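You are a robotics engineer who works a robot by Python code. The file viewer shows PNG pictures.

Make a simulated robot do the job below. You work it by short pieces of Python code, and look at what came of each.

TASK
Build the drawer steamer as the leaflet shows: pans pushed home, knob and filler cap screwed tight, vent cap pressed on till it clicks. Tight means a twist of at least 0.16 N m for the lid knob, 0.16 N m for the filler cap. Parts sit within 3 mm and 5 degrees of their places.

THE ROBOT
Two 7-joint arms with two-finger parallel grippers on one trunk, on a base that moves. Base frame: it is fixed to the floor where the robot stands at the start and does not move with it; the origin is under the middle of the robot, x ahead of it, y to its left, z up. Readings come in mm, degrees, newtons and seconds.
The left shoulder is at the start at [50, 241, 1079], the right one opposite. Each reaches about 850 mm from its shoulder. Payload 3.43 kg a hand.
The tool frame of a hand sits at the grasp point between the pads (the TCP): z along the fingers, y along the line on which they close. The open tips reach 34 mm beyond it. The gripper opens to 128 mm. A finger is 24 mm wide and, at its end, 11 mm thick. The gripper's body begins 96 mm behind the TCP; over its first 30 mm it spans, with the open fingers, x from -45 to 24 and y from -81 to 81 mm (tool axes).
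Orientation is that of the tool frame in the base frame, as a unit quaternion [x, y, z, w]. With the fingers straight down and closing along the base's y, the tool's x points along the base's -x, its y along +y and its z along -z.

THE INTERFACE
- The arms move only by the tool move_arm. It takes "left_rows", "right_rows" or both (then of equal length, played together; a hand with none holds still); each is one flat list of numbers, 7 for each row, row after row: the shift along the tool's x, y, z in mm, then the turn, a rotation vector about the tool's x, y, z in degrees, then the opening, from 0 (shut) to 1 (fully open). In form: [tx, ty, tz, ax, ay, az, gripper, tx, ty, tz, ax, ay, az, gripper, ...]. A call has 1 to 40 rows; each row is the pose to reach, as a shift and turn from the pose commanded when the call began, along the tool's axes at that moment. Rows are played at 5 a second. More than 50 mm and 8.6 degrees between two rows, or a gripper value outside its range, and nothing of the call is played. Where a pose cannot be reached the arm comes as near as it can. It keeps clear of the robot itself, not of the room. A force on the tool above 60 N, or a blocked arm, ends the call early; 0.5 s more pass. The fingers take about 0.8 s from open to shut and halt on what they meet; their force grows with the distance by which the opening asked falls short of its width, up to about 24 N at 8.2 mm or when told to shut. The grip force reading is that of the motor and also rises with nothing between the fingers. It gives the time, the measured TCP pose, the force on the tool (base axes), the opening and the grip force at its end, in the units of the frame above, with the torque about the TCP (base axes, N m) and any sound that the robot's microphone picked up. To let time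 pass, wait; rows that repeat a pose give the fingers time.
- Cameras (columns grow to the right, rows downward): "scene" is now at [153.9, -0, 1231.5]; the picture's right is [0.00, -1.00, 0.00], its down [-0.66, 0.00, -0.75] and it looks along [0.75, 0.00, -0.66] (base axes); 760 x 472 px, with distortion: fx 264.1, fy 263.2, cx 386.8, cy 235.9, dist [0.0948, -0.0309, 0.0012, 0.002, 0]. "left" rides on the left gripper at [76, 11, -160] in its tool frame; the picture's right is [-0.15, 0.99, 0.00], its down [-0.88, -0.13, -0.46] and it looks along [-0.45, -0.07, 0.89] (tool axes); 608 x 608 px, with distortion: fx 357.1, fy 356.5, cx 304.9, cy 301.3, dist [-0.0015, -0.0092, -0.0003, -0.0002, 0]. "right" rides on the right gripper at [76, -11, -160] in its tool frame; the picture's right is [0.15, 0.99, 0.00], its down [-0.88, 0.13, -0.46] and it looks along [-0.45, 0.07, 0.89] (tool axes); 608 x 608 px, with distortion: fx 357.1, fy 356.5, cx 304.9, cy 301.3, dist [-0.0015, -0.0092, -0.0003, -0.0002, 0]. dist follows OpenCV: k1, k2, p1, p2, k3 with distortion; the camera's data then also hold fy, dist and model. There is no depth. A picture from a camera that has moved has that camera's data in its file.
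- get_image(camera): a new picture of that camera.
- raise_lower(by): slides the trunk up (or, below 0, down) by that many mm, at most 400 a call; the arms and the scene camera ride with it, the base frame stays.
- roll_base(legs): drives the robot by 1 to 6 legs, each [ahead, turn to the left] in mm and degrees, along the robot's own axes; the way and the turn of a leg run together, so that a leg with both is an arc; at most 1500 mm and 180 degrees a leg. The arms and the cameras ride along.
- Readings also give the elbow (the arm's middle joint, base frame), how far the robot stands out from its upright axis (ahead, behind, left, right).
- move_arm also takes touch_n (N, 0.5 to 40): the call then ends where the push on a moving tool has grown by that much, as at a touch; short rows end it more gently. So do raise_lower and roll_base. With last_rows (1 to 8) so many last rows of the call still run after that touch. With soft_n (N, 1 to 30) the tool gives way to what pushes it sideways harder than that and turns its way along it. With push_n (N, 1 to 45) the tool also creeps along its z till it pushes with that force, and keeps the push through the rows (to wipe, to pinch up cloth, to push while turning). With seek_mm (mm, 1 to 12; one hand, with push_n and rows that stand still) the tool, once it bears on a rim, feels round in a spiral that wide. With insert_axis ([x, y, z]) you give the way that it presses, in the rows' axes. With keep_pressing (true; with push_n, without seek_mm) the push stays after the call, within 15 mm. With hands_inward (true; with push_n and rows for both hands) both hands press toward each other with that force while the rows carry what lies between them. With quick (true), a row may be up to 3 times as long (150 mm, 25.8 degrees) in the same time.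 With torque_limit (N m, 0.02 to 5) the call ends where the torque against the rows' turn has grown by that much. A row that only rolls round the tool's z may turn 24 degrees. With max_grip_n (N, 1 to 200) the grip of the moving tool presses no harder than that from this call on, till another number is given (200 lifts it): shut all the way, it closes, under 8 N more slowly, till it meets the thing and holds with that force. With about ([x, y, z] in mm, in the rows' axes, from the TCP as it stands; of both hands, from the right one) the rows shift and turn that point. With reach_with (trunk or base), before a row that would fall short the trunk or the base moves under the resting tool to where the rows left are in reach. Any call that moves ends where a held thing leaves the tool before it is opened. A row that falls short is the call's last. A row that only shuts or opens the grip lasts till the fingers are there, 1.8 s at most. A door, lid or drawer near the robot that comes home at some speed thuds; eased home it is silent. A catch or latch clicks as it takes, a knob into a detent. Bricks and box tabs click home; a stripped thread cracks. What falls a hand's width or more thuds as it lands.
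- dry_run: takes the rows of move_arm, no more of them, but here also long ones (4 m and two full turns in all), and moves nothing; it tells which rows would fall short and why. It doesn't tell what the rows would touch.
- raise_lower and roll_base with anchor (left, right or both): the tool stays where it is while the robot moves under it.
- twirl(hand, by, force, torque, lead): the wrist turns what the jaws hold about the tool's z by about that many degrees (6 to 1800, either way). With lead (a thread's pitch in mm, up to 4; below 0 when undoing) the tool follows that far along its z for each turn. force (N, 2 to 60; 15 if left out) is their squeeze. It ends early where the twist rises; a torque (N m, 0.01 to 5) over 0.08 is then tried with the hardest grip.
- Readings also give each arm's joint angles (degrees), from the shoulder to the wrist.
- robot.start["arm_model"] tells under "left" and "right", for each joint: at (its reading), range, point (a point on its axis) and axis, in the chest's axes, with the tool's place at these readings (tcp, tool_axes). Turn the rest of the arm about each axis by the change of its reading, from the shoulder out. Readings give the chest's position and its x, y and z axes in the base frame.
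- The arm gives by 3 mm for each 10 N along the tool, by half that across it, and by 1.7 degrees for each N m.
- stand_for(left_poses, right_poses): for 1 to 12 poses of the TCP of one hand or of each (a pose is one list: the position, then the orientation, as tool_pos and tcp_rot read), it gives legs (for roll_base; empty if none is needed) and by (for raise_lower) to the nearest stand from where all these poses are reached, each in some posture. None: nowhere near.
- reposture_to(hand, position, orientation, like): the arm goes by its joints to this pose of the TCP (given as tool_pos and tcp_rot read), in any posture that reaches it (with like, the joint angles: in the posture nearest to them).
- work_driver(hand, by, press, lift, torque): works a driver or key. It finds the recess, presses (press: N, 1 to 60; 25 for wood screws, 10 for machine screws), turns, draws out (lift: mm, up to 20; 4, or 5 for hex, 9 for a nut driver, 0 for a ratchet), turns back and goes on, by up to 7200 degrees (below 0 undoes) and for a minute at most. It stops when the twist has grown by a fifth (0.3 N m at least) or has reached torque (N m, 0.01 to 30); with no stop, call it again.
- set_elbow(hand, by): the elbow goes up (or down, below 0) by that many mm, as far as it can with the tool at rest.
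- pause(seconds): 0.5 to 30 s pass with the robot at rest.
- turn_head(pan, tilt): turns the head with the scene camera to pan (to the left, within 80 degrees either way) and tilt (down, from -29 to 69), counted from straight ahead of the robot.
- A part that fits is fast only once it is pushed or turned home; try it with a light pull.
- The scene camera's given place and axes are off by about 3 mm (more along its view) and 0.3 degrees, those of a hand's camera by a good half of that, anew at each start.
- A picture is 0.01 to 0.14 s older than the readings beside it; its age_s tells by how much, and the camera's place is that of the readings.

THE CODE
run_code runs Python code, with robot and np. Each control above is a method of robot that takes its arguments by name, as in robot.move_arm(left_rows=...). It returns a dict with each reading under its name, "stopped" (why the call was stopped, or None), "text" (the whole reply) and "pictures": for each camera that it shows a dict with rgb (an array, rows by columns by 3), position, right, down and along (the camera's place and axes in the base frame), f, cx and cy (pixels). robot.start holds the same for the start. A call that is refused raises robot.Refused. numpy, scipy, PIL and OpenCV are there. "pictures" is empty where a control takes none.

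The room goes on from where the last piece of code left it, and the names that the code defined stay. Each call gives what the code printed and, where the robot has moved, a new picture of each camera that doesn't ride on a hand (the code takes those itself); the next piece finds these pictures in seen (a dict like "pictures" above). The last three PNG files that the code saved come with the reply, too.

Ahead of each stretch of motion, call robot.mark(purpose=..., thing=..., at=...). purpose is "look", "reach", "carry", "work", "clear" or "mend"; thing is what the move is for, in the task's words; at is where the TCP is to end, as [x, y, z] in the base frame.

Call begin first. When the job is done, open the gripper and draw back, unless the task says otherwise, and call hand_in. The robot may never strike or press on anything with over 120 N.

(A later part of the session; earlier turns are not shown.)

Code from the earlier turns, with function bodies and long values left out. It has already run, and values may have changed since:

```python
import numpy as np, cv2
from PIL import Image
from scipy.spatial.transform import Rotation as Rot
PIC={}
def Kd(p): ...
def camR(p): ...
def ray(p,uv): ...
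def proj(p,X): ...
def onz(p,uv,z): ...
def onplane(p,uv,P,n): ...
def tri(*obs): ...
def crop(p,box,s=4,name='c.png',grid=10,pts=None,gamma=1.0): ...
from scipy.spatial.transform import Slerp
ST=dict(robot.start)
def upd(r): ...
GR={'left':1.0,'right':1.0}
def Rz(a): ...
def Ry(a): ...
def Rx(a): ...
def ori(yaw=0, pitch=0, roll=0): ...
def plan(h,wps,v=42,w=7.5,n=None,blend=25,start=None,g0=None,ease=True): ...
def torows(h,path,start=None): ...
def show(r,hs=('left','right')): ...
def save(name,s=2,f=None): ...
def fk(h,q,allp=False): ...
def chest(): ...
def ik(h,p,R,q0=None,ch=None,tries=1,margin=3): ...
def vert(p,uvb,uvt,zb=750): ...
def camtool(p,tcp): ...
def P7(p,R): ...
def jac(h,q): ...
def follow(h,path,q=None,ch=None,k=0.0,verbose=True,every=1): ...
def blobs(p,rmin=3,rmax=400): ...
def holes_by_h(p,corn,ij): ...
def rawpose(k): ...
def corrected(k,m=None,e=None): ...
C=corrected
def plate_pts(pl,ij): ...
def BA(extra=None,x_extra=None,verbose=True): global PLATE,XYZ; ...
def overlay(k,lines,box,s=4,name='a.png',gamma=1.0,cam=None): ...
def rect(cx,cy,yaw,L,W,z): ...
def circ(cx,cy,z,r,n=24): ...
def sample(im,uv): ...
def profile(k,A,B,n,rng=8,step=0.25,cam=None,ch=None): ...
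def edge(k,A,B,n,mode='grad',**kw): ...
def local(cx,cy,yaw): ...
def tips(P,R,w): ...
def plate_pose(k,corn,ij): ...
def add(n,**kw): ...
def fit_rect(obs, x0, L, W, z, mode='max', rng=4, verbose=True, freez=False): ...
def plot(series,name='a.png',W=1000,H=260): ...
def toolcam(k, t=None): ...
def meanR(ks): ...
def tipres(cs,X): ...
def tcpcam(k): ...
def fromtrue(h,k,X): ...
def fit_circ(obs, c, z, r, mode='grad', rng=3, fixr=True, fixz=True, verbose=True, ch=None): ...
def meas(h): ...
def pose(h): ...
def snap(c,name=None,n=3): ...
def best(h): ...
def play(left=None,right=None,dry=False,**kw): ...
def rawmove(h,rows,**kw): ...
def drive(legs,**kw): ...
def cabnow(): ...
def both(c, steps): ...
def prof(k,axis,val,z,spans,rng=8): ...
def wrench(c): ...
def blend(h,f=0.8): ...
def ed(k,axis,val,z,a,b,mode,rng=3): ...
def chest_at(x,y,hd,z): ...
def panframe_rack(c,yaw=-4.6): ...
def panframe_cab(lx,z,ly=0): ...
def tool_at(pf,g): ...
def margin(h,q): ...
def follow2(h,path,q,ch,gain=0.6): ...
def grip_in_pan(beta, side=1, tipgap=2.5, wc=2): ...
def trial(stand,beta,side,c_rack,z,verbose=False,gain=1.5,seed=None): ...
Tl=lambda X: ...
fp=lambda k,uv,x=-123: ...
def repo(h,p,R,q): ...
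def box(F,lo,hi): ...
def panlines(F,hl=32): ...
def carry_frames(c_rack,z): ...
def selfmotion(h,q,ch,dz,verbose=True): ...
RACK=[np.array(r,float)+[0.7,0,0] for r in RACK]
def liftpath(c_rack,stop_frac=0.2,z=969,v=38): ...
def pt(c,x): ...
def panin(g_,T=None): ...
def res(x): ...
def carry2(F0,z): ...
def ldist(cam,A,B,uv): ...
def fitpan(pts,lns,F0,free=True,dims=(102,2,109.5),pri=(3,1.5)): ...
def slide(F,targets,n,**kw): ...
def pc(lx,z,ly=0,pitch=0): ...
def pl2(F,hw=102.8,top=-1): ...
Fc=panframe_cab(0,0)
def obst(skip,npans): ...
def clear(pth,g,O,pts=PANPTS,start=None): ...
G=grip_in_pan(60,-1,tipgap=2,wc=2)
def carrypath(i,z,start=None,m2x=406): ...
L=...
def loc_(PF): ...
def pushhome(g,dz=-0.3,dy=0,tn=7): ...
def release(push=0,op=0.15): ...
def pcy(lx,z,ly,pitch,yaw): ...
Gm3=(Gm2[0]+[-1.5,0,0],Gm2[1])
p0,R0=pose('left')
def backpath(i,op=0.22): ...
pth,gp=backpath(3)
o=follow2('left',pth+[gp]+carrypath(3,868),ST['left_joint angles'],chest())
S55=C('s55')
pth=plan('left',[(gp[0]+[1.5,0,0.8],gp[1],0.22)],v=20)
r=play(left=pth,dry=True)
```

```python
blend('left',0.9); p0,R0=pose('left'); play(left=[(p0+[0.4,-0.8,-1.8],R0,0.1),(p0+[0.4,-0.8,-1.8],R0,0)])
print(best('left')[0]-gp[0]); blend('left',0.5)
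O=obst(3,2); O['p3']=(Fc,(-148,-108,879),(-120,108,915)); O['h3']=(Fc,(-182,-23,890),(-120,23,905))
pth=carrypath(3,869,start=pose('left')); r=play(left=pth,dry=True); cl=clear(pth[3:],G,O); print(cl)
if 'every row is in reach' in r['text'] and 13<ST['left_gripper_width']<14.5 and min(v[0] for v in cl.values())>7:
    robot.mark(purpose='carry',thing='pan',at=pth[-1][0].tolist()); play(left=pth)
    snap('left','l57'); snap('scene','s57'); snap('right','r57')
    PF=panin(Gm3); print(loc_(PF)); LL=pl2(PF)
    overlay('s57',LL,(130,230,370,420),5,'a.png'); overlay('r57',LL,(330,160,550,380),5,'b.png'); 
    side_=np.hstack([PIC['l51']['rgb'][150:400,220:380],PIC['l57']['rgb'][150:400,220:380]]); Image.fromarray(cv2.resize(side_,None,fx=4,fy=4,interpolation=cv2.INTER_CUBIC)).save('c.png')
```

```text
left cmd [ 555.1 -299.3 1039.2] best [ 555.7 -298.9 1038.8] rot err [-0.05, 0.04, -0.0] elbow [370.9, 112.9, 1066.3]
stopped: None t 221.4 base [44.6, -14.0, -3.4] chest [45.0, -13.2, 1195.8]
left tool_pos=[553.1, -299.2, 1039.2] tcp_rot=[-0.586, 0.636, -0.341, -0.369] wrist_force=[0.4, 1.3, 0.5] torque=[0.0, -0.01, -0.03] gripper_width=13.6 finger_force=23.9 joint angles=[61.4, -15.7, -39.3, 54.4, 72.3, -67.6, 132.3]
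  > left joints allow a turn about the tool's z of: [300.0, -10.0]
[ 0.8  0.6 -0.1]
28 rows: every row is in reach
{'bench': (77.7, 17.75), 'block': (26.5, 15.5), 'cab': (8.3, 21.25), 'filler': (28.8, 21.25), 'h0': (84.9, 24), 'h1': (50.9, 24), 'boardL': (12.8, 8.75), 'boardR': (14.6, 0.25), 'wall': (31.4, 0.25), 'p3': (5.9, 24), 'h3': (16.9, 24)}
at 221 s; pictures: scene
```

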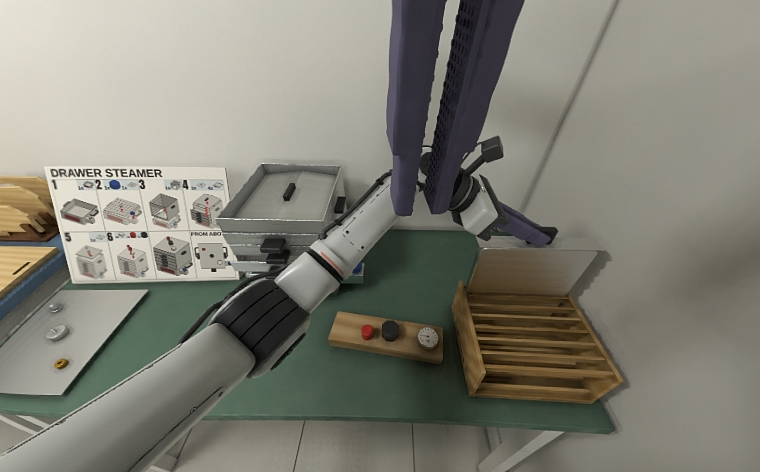

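```python
robot.mark(purpose='carry',thing='pan',at=pth[-1][0].tolist()); play(left=pth)
snap('left','l57'); snap('scene','s57'); snap('right','r57')
PF=panin(Gm3); print(loc_(PF)); LL=pl2(PF)
overlay('s57',LL,(130,230,370,420),5,'a.png'); overlay('r57',LL,(330,160,550,380),5,'b.png'); 
side_=np.hstack([PIC['l51']['rgb'][150:400,220:380],PIC['l57']['rgb'][150:400,220:380]]); Image.fromarray(cv2.resize(side_,None,fx=4,fy=4,interpolation=cv2.INTER_CUBIC)).save('c.png')
```

```text
left cmd [361.4 237.8 868.5] best [359.9 239.2 868.7] rot err [0.04, 0.88, 0.4] elbow [-4.2, 310.2, 919.5]
stopped: None t 227.4 base [44.5, -14.0, -3.4] chest [45.1, -13.3, 1195.7]
left tool_pos=[359.4, 239.0, 867.9] tcp_rot=[0.155, -0.689, 0.69, -0.157] wrist_force=[0.1, 0.9, -4.0] torque=[0.16, 0.43, 0.01] gripper_width=13.6 finger_force=24.1 joint angles=[-26.2, 12.8, 34.1, 98.9, 114.5, -91.5, -6.7]
  > left joints allow a turn about the tool's z of: [170.0, -210.0]
([-375.3, -0.0, 870.1], [0.14, 0.65, 0.8])
at 227 s; pictures: scene, a.png, b.png, c.png
```

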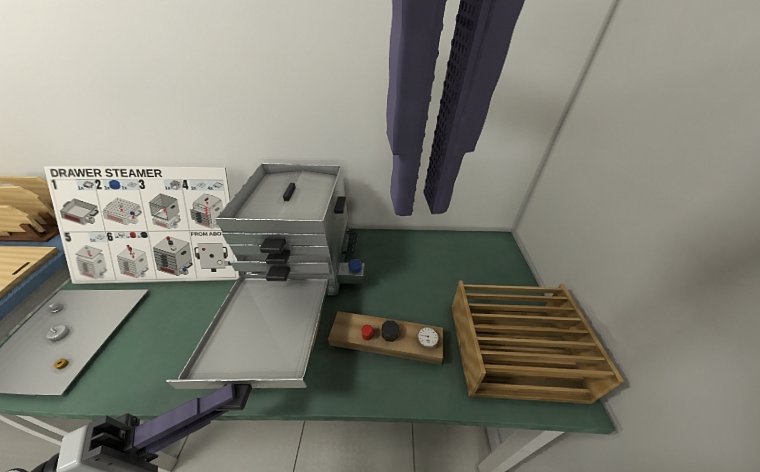

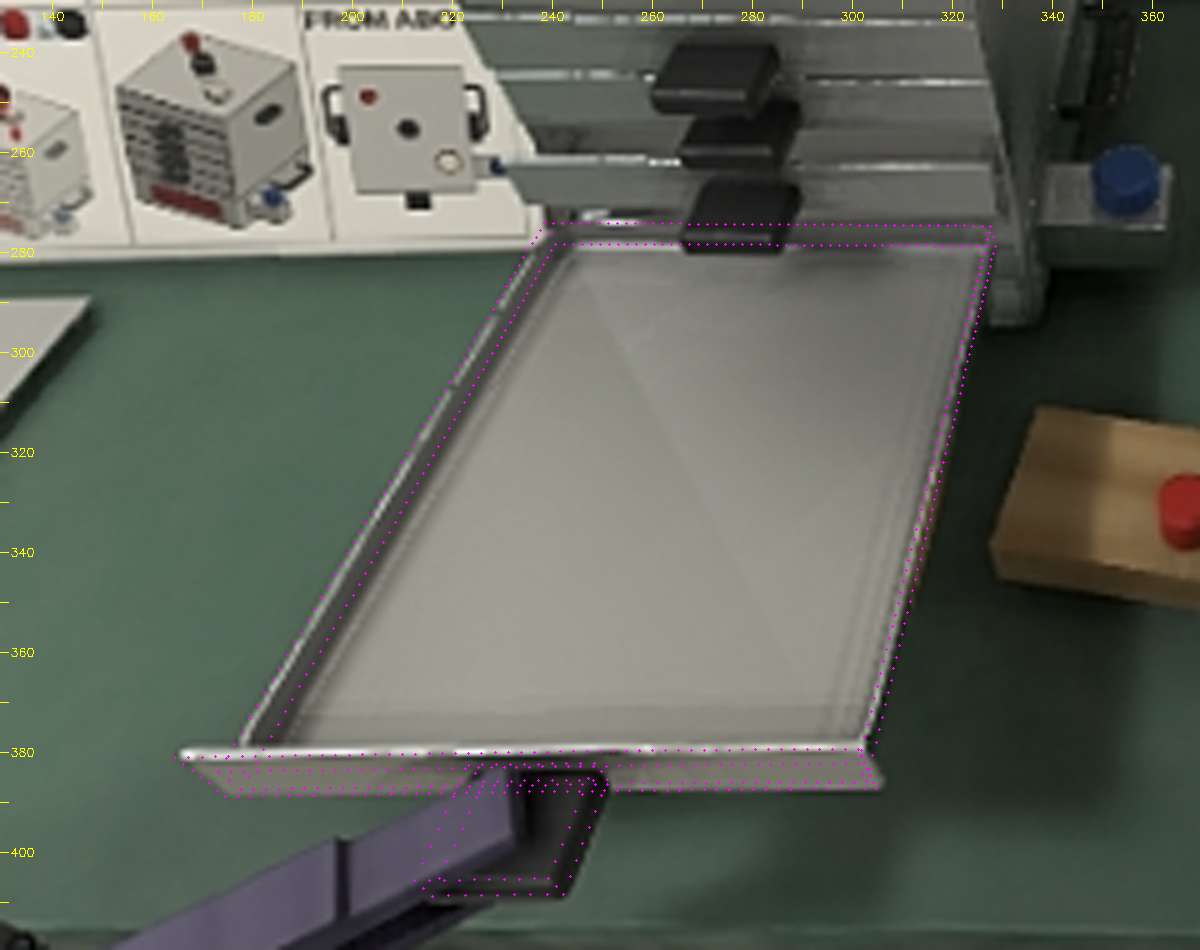

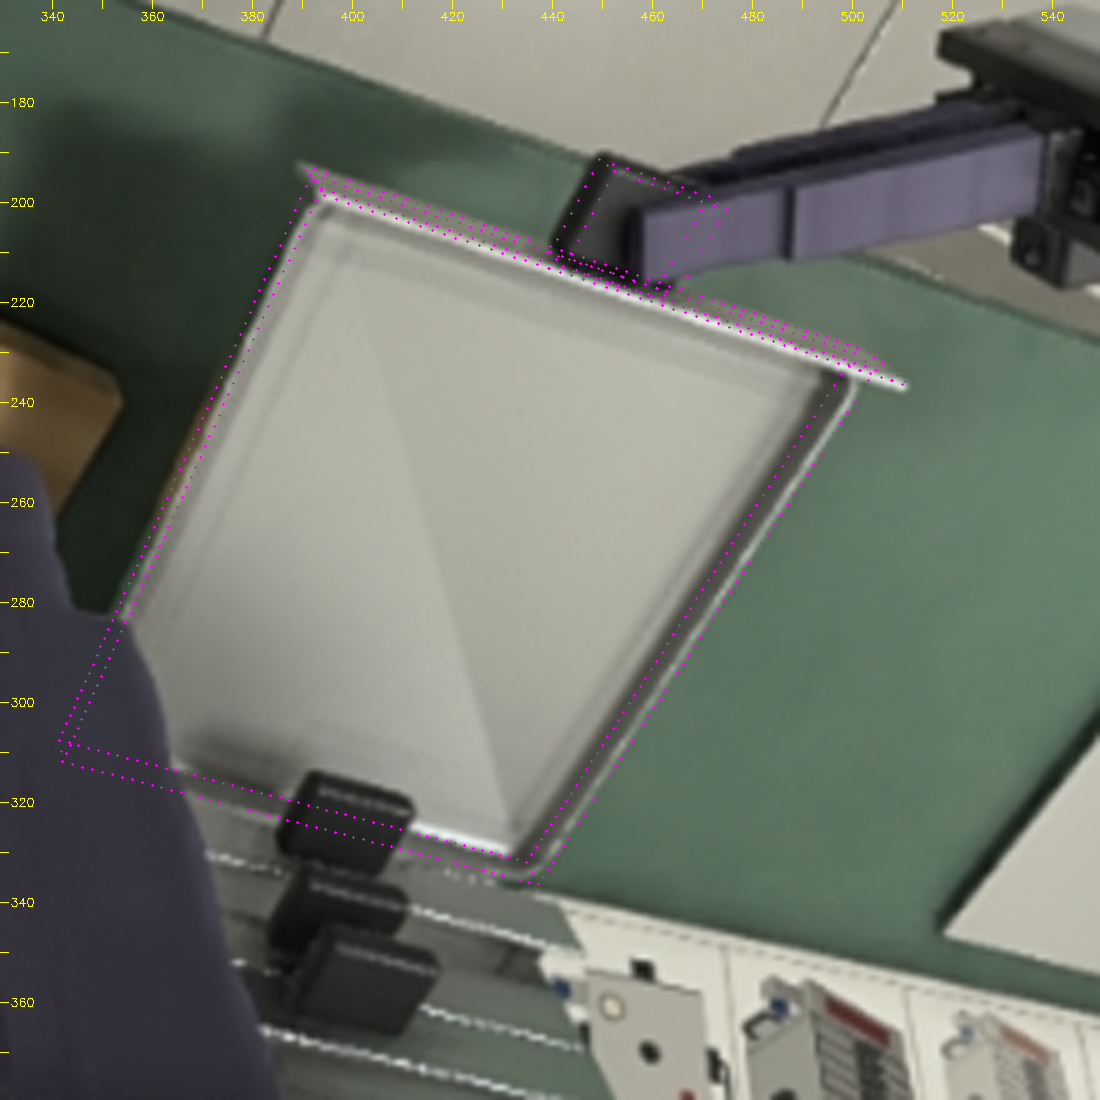

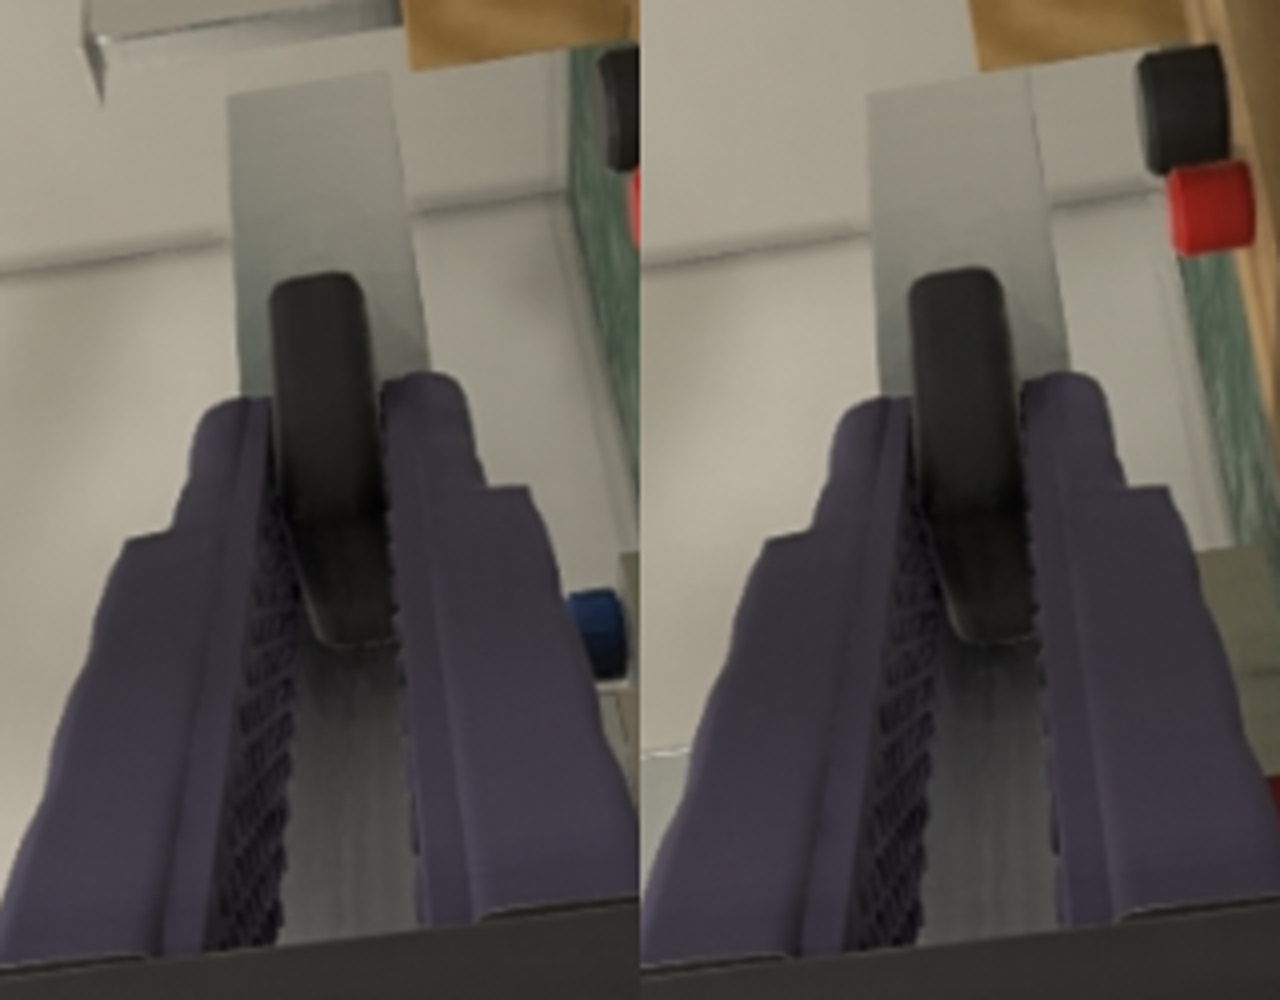

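```python
robot.mark(purpose='work',thing='pan',at=tool_at(pc(-188,863.7),Gm3)[0].tolist())
r=slide(PF,[pcy(-367,869.6,0,0.35,0.15),pcy(-338,869.6,0,0.35,0.15)],4,touch_n=3,ease=False)
PF=panin(Gm3); print(loc_(PF))
if not r['stopped']:
    r=slide(PF,[pcy(-188,863.8,-0.8,0.0,0.1)],8); PF=panin(Gm3); print(loc_(PF))
snap('scene','s58'); snap('left','l58'); crop('s58',(170,200,350,330),7,'a.png'); crop('l58',(150,130,450,430),4,'b.png')
```

```text
4 rows: every row is in reach
left cmd [398.9 234.9 867.8] best [399.6 234.  868.8] rot err [0.04, 0.33, 0.4] elbow [28.8, 318.5, 909.2]
stopped: None t 229.8 base [44.6, -13.9, -3.4] chest [45.2, -13.1, 1195.7]
left tool_pos=[398.9, 233.5, 868.0] tcp_rot=[0.146, -0.688, 0.693, -0.158] wrist_force=[0.3, 0.2, -3.8] torque=[0.19, 0.51, 0.28] gripper_width=13.6 finger_force=23.6 joint angles=[-19.6, 14.7, 30.8, 94.9, 112.9, -89.9, -5.8]
  > left joints allow a turn about the tool's z of: [170.0, -210.0]
([-335.7, -2.3, 870.6], [0.04, -0.2, 0.16])
8 rows: every row is in reach
left cmd [546.2 223.9 861. ] best [545.8 223.9 863.4] rot err [0.11, -0.06, -0.21] elbow [171.6, 330.9, 908.2]
stopped: None t 232.1 base [44.5, -14.0, -3.4] chest [45.3, -13.2, 1195.6]
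left tool_pos=[546.0, 223.5, 861.9] tcp_rot=[0.141, -0.689, 0.694, -0.155] wrist_force=[-0.3, -0.3, -3.6] torque=[0.14, 0.48, 0.03] gripper_width=13.7 finger_force=24.3 joint angles=[7.4, 19.4, 19.5, 69.8, 106.7, -86.6, -7.2]
  > left joints allow a turn about the tool's z of: [160.0, -200.0]
([-189.5, -0.3, 865.4], [0.1, -0.38, -0.51])
at 232 s; pictures: scene, a.png, b.png
```

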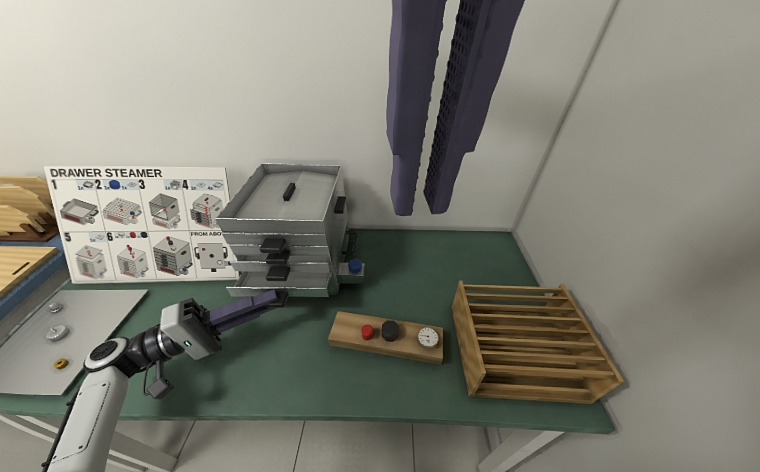

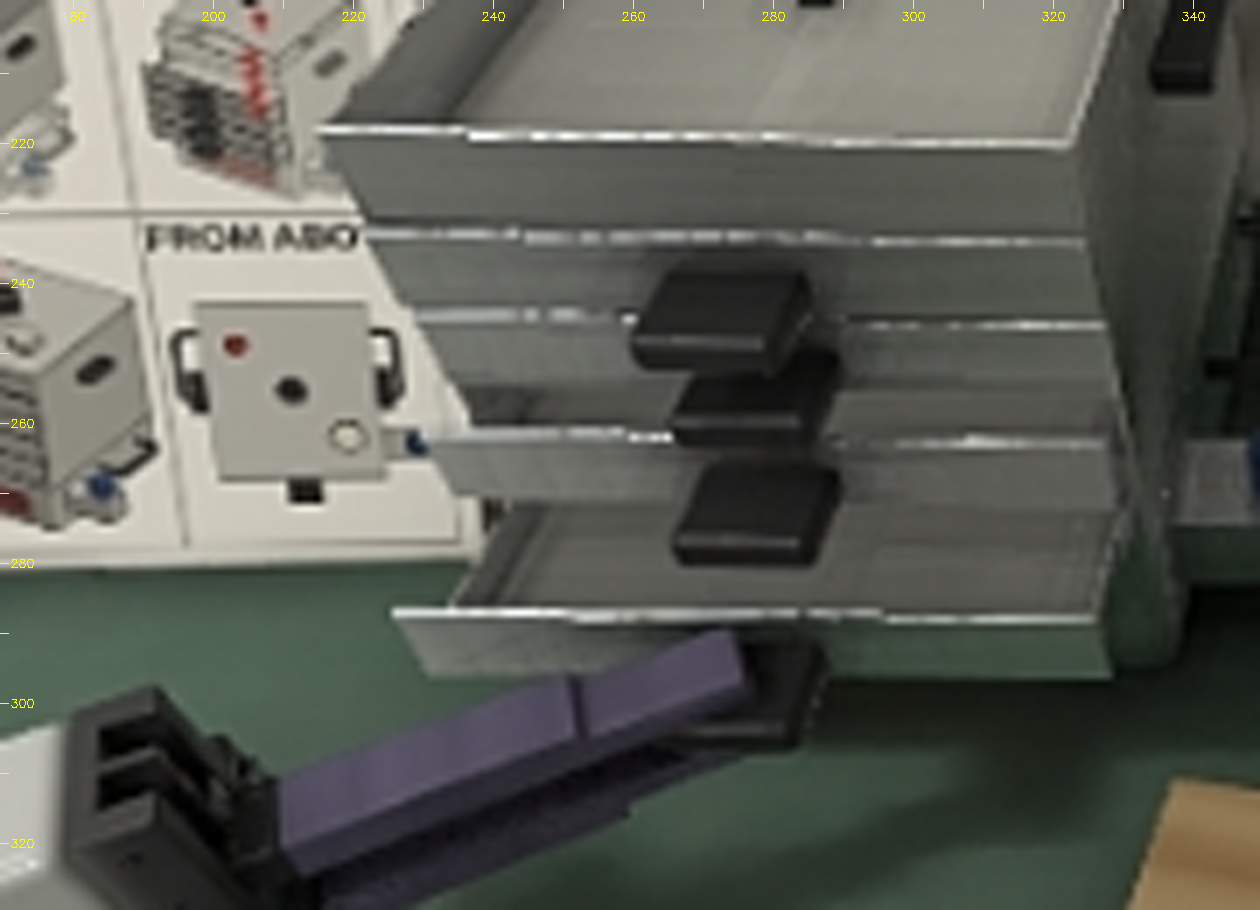

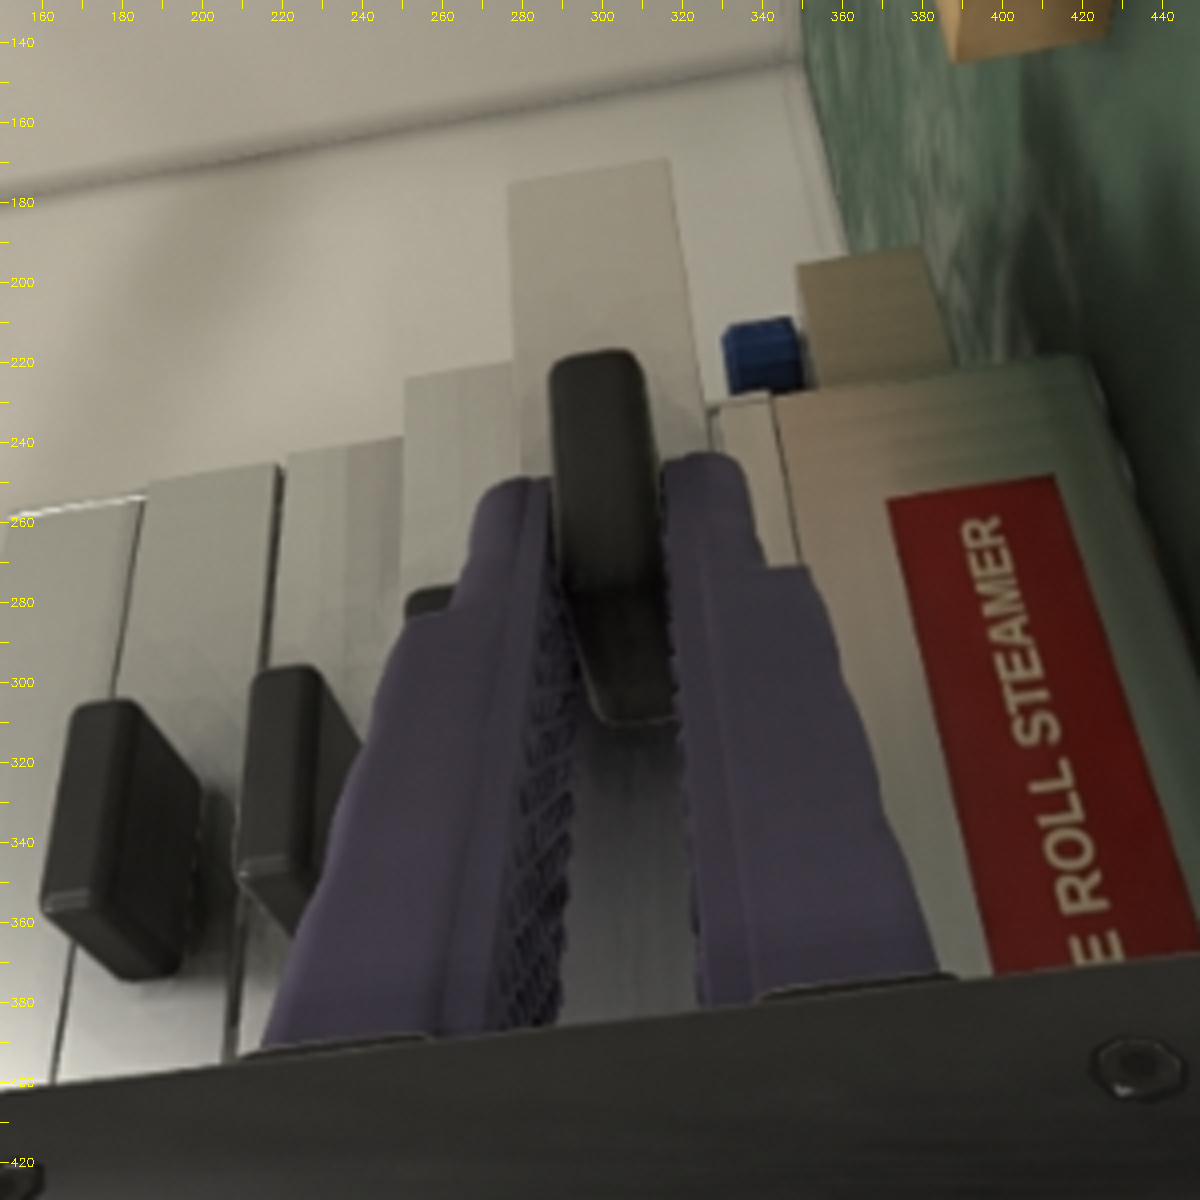

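```python
p0,R0=pose('left'); D=lambda x,y,z: p0+Fc[1].apply([x,y,z]); R1=R0
pB=best('left')[0]; print(pB-p0)
play(left=[(D(0,0,-1.2),R0,0)]+[(D(0,0,-1.2),R0,0.25)])
Rl=Rot.from_rotvec(Fc[1].apply([0,0.6,0]),degrees=True)*R0
pth=[(D(-12,1,-1.2),R0,0.25),(D(-32,2,-1),Rl,0.25),(D(-43,2,2),Rl,0.22),(D(-45,1,10),Rl,0.18),(D(-42,0,15),Rl,0.18)]
play(left=pth)
snap('left','l59'); crop('l59',(150,130,450,430),4,'b.png'); print(Fc[1].inv().apply(best('left')[0]-Fc[0]))
```

```text
[-0.5 -0.   2.4]
left cmd [546.2 223.9 859.8] best [545.5 224.5 862.5] rot err [0.1, -0.12, -0.22] elbow [171.6, 330.9, 908.2]
stopped: None t 233.6 base [44.6, -14.0, -3.4] chest [45.0, -13.3, 1195.7]
left tool_pos=[545.2, 224.4, 860.5] tcp_rot=[0.141, -0.688, 0.694, -0.155] wrist_force=[0.0, -0.5, 0.1] torque=[0.03, 0.01, -0.02] gripper_width=31.5 finger_force=0.0 joint angles=[7.5, 19.3, 19.5, 69.3, 106.7, -86.7, -7.6]
  > left joints allow a turn about the tool's z of: [160.0, -200.0]
left cmd [504.4 227.5 876. ] best [504.3 227.8 877.2] rot err [0.09, 0.0, 0.14] elbow [128.9, 330.3, 906.6]
stopped: None t 234.9 base [44.6, -14.0, -3.4] chest [45.0, -13.4, 1195.7]
left tool_pos=[503.7, 228.0, 875.8] tcp_rot=[0.147, -0.689, 0.693, -0.153] wrist_force=[0.7, 0.4, -0.6] torque=[-0.04, -0.03, 0.0] gripper_width=22.7 finger_force=0.0 joint angles=[-1.3, 18.9, 23.0, 81.5, 108.4, -86.3, -2.5]
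  > left joints allow a turn about the tool's z of: [170.0, -200.0]
[-259.2   27.6  877.2]
at 235 s; pictures: scene, b.png
```

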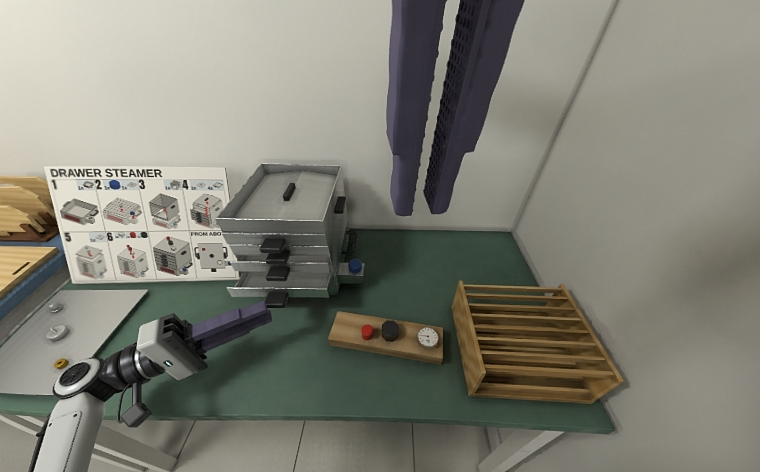

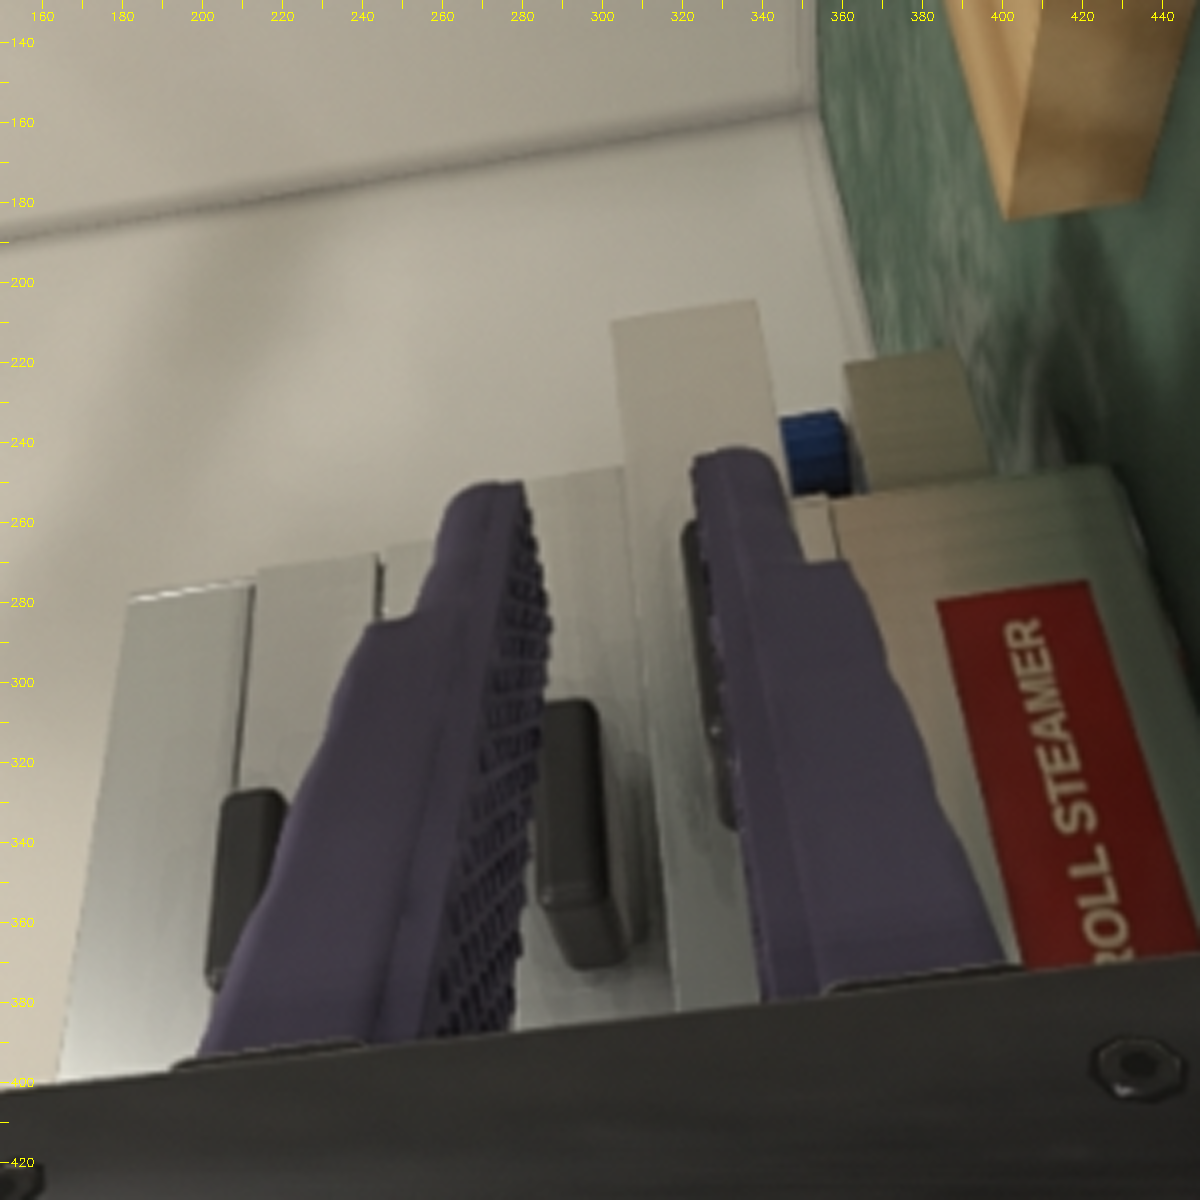

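```python
p0,R0=pose('left'); D=lambda x,y,z: p0+Fc[1].apply([x,y,z])
robot.mark(purpose='work',thing='pans',at=D(72,0,1).tolist())
play(left=[(D(x,-1*min(1,x/10),1.0*min(1,x/10)),R0,0.18) for x in(5,13,26,40,52,60)])
print(Fc[1].inv().apply(best('left')[0]-Fc[0]))
play(left=[(D(x,-1,1),R0,0.18) for x in(64,68,71,74,77,80)],touch_n=8)
print(Fc[1].inv().apply(best('left')[0]-Fc[0]))
snap('left','l60'); snap('scene','s60'); crop('l60',(150,130,450,430),4,'b.png'); crop('s60',(170,200,350,330),7,'a.png')
```

```text
left cmd [564.1 221.4 877. ] best [561.5 220.7 878.1] rot err [-0.0, -0.12, 0.01] elbow [185.4, 332.2, 914.1]
stopped: None t 236.5 base [44.5, -14.0, -3.4] chest [45.0, -13.4, 1195.7]
left tool_pos=[561.3, 219.3, 875.7] tcp_rot=[0.146, -0.689, 0.694, -0.153] wrist_force=[-1.5, -0.4, 0.4] torque=[-0.01, -0.02, 0.02] gripper_width=22.9 finger_force=0.1 joint angles=[9.8, 19.6, 18.5, 70.3, 105.9, -85.3, -4.0]
  > left joints allow a turn about the tool's z of: [170.0, -200.0]
[-201.6   25.4  878. ]
left cmd [576.1 220.4 877. ] best [576.  218.9 876.9] rot err [-0.04, 0.18, -0.17] elbow [199.1, 330.0, 915.7]
stopped: stopped in row 6 (left hand): the force on the tool changed by as much as was asked; the commanded pose now lies on the row's line, as far along as the tool got t 238.4 base [44.6, -14.0, -3.4] chest [44.6, -13.4, 1195.7]
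left tool_pos=[576.5, 218.6, 875.9] tcp_rot=[0.147, -0.689, 0.694, -0.15] wrist_force=[-2.7, 0.6, 0.9] torque=[-0.01, 0.03, -0.06] gripper_width=22.8 finger_force=0.1 joint angles=[13.1, 19.9, 17.4, 66.2, 105.2, -85.6, -4.9]
  > left joints allow a turn about the tool's z of: [160.0, -180.0]
  > stopped in row 6 (left hand): the force on the tool changed by as much as was asked; the commanded pose now lies on the row's line, as far along as the tool got
[-186.9   24.8  876.8]
at 239 s; pictures: scene, b.png, a.png
```

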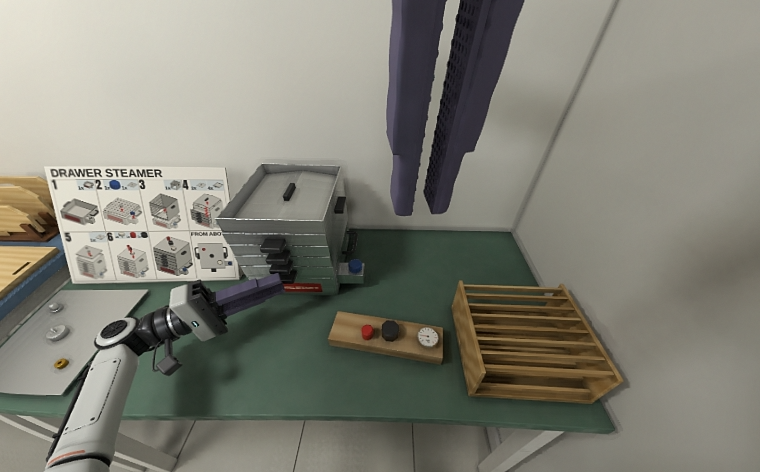

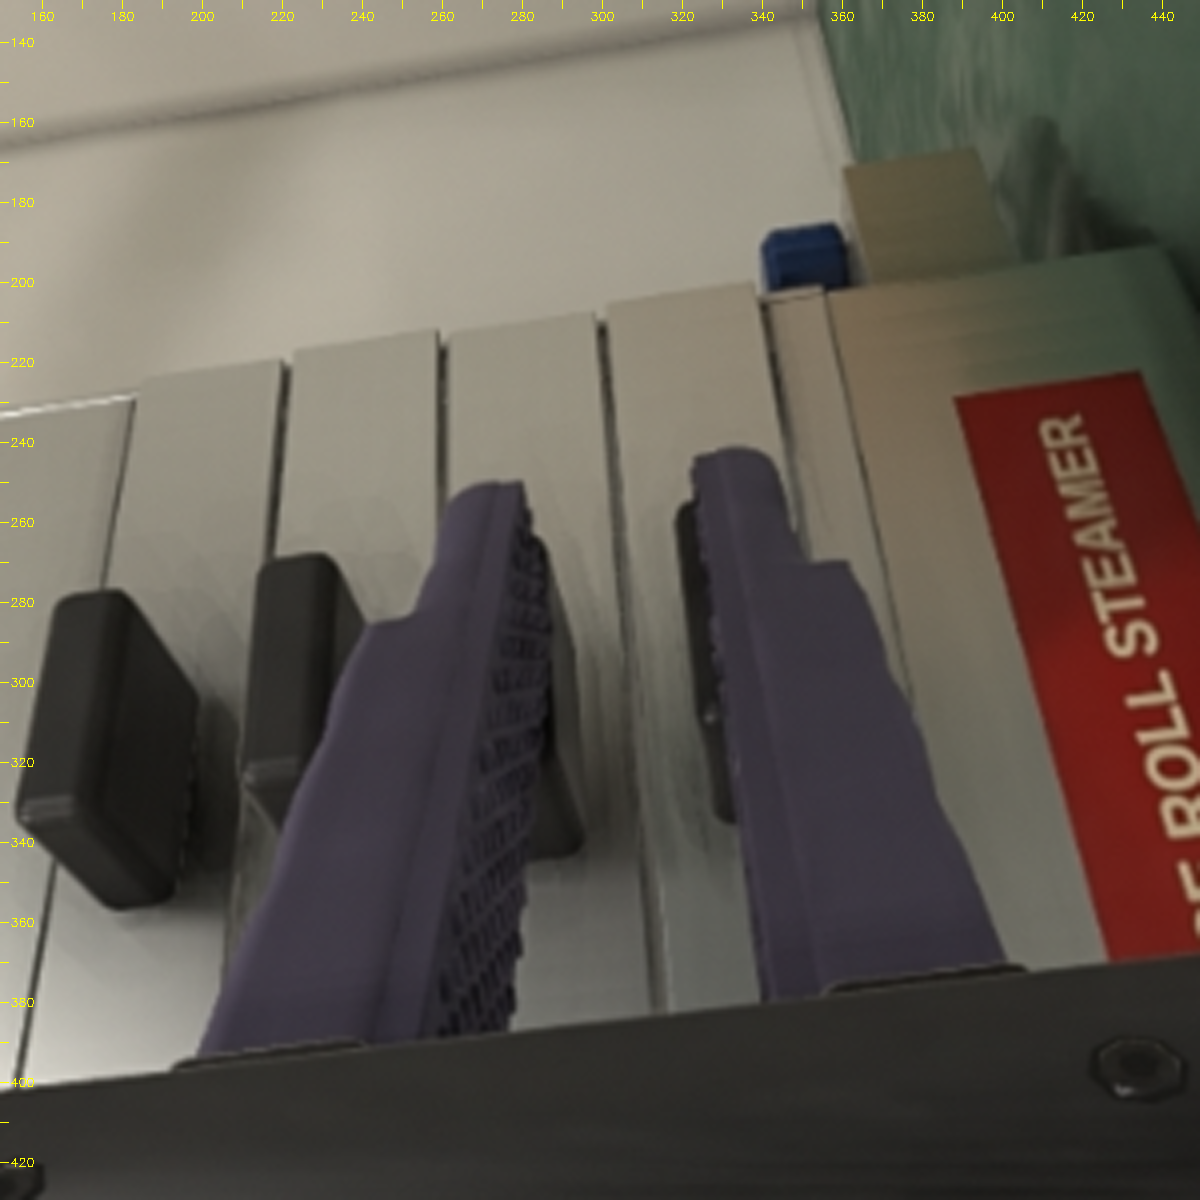

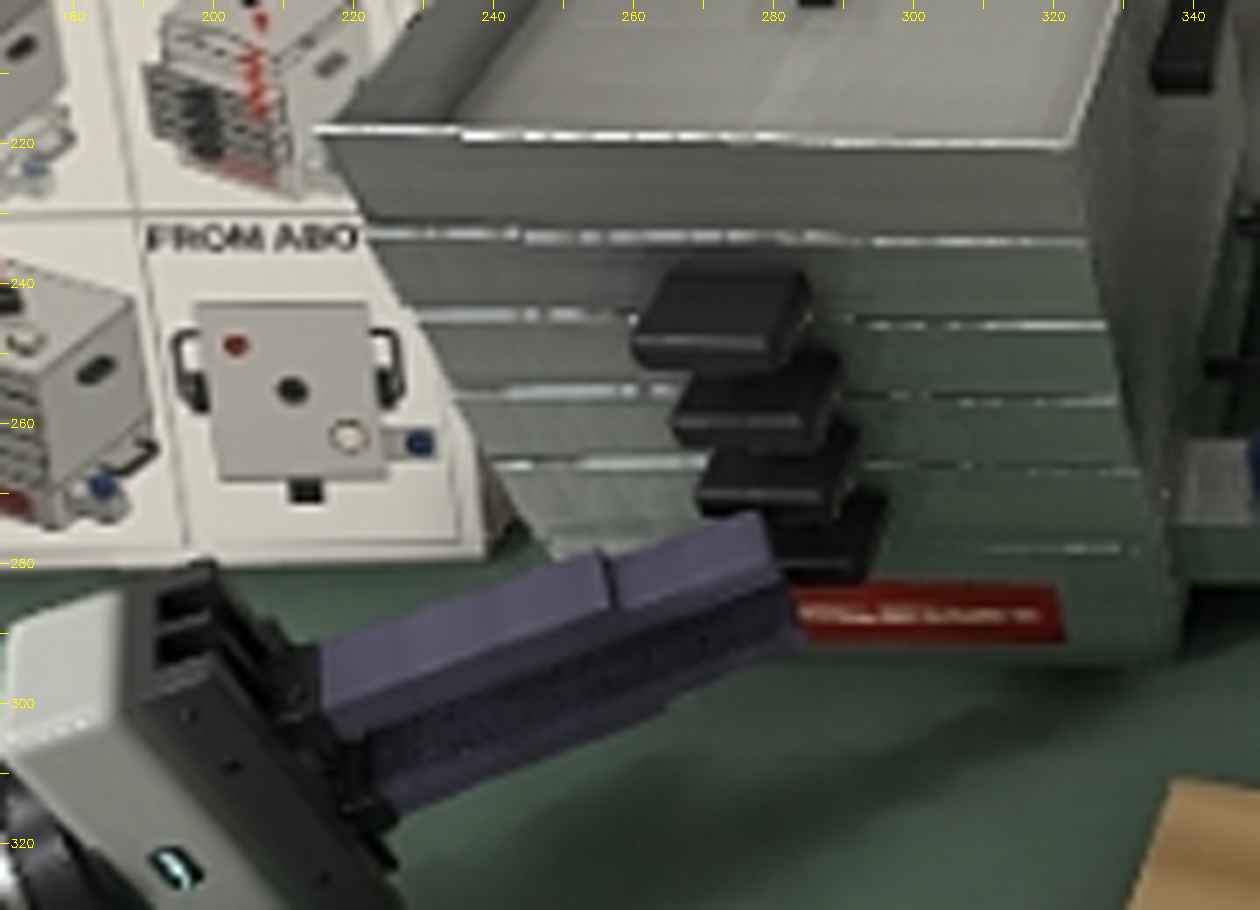

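```python
snap('right','r60')
print([(k,PIC[k]['position'].round().tolist()) for k in PIC if k in('s3','s4','s13','r18','l19','r39','s39')])
save('l19',2,'a.png'); crop('r39',(510,250,608,380),9,'b.png'); crop('s39',(0,280,160,405),8,'c.png')
```

```text
[('s3', [154.0, 0.0, 1342.0]), ('s4', [336.0, -0.0, 1342.0]), ('l19', [427.0, 470.0, 1008.0]), ('s13', [199.0, -24.0, 1349.0]), ('r18', [258.0, -77.0, 1435.0]), ('s39', [199.0, -24.0, 1349.0]), ('r39', [256.0, -78.0, 1434.0])]
at 241 s; pictures: a.png, b.png, c.png
```

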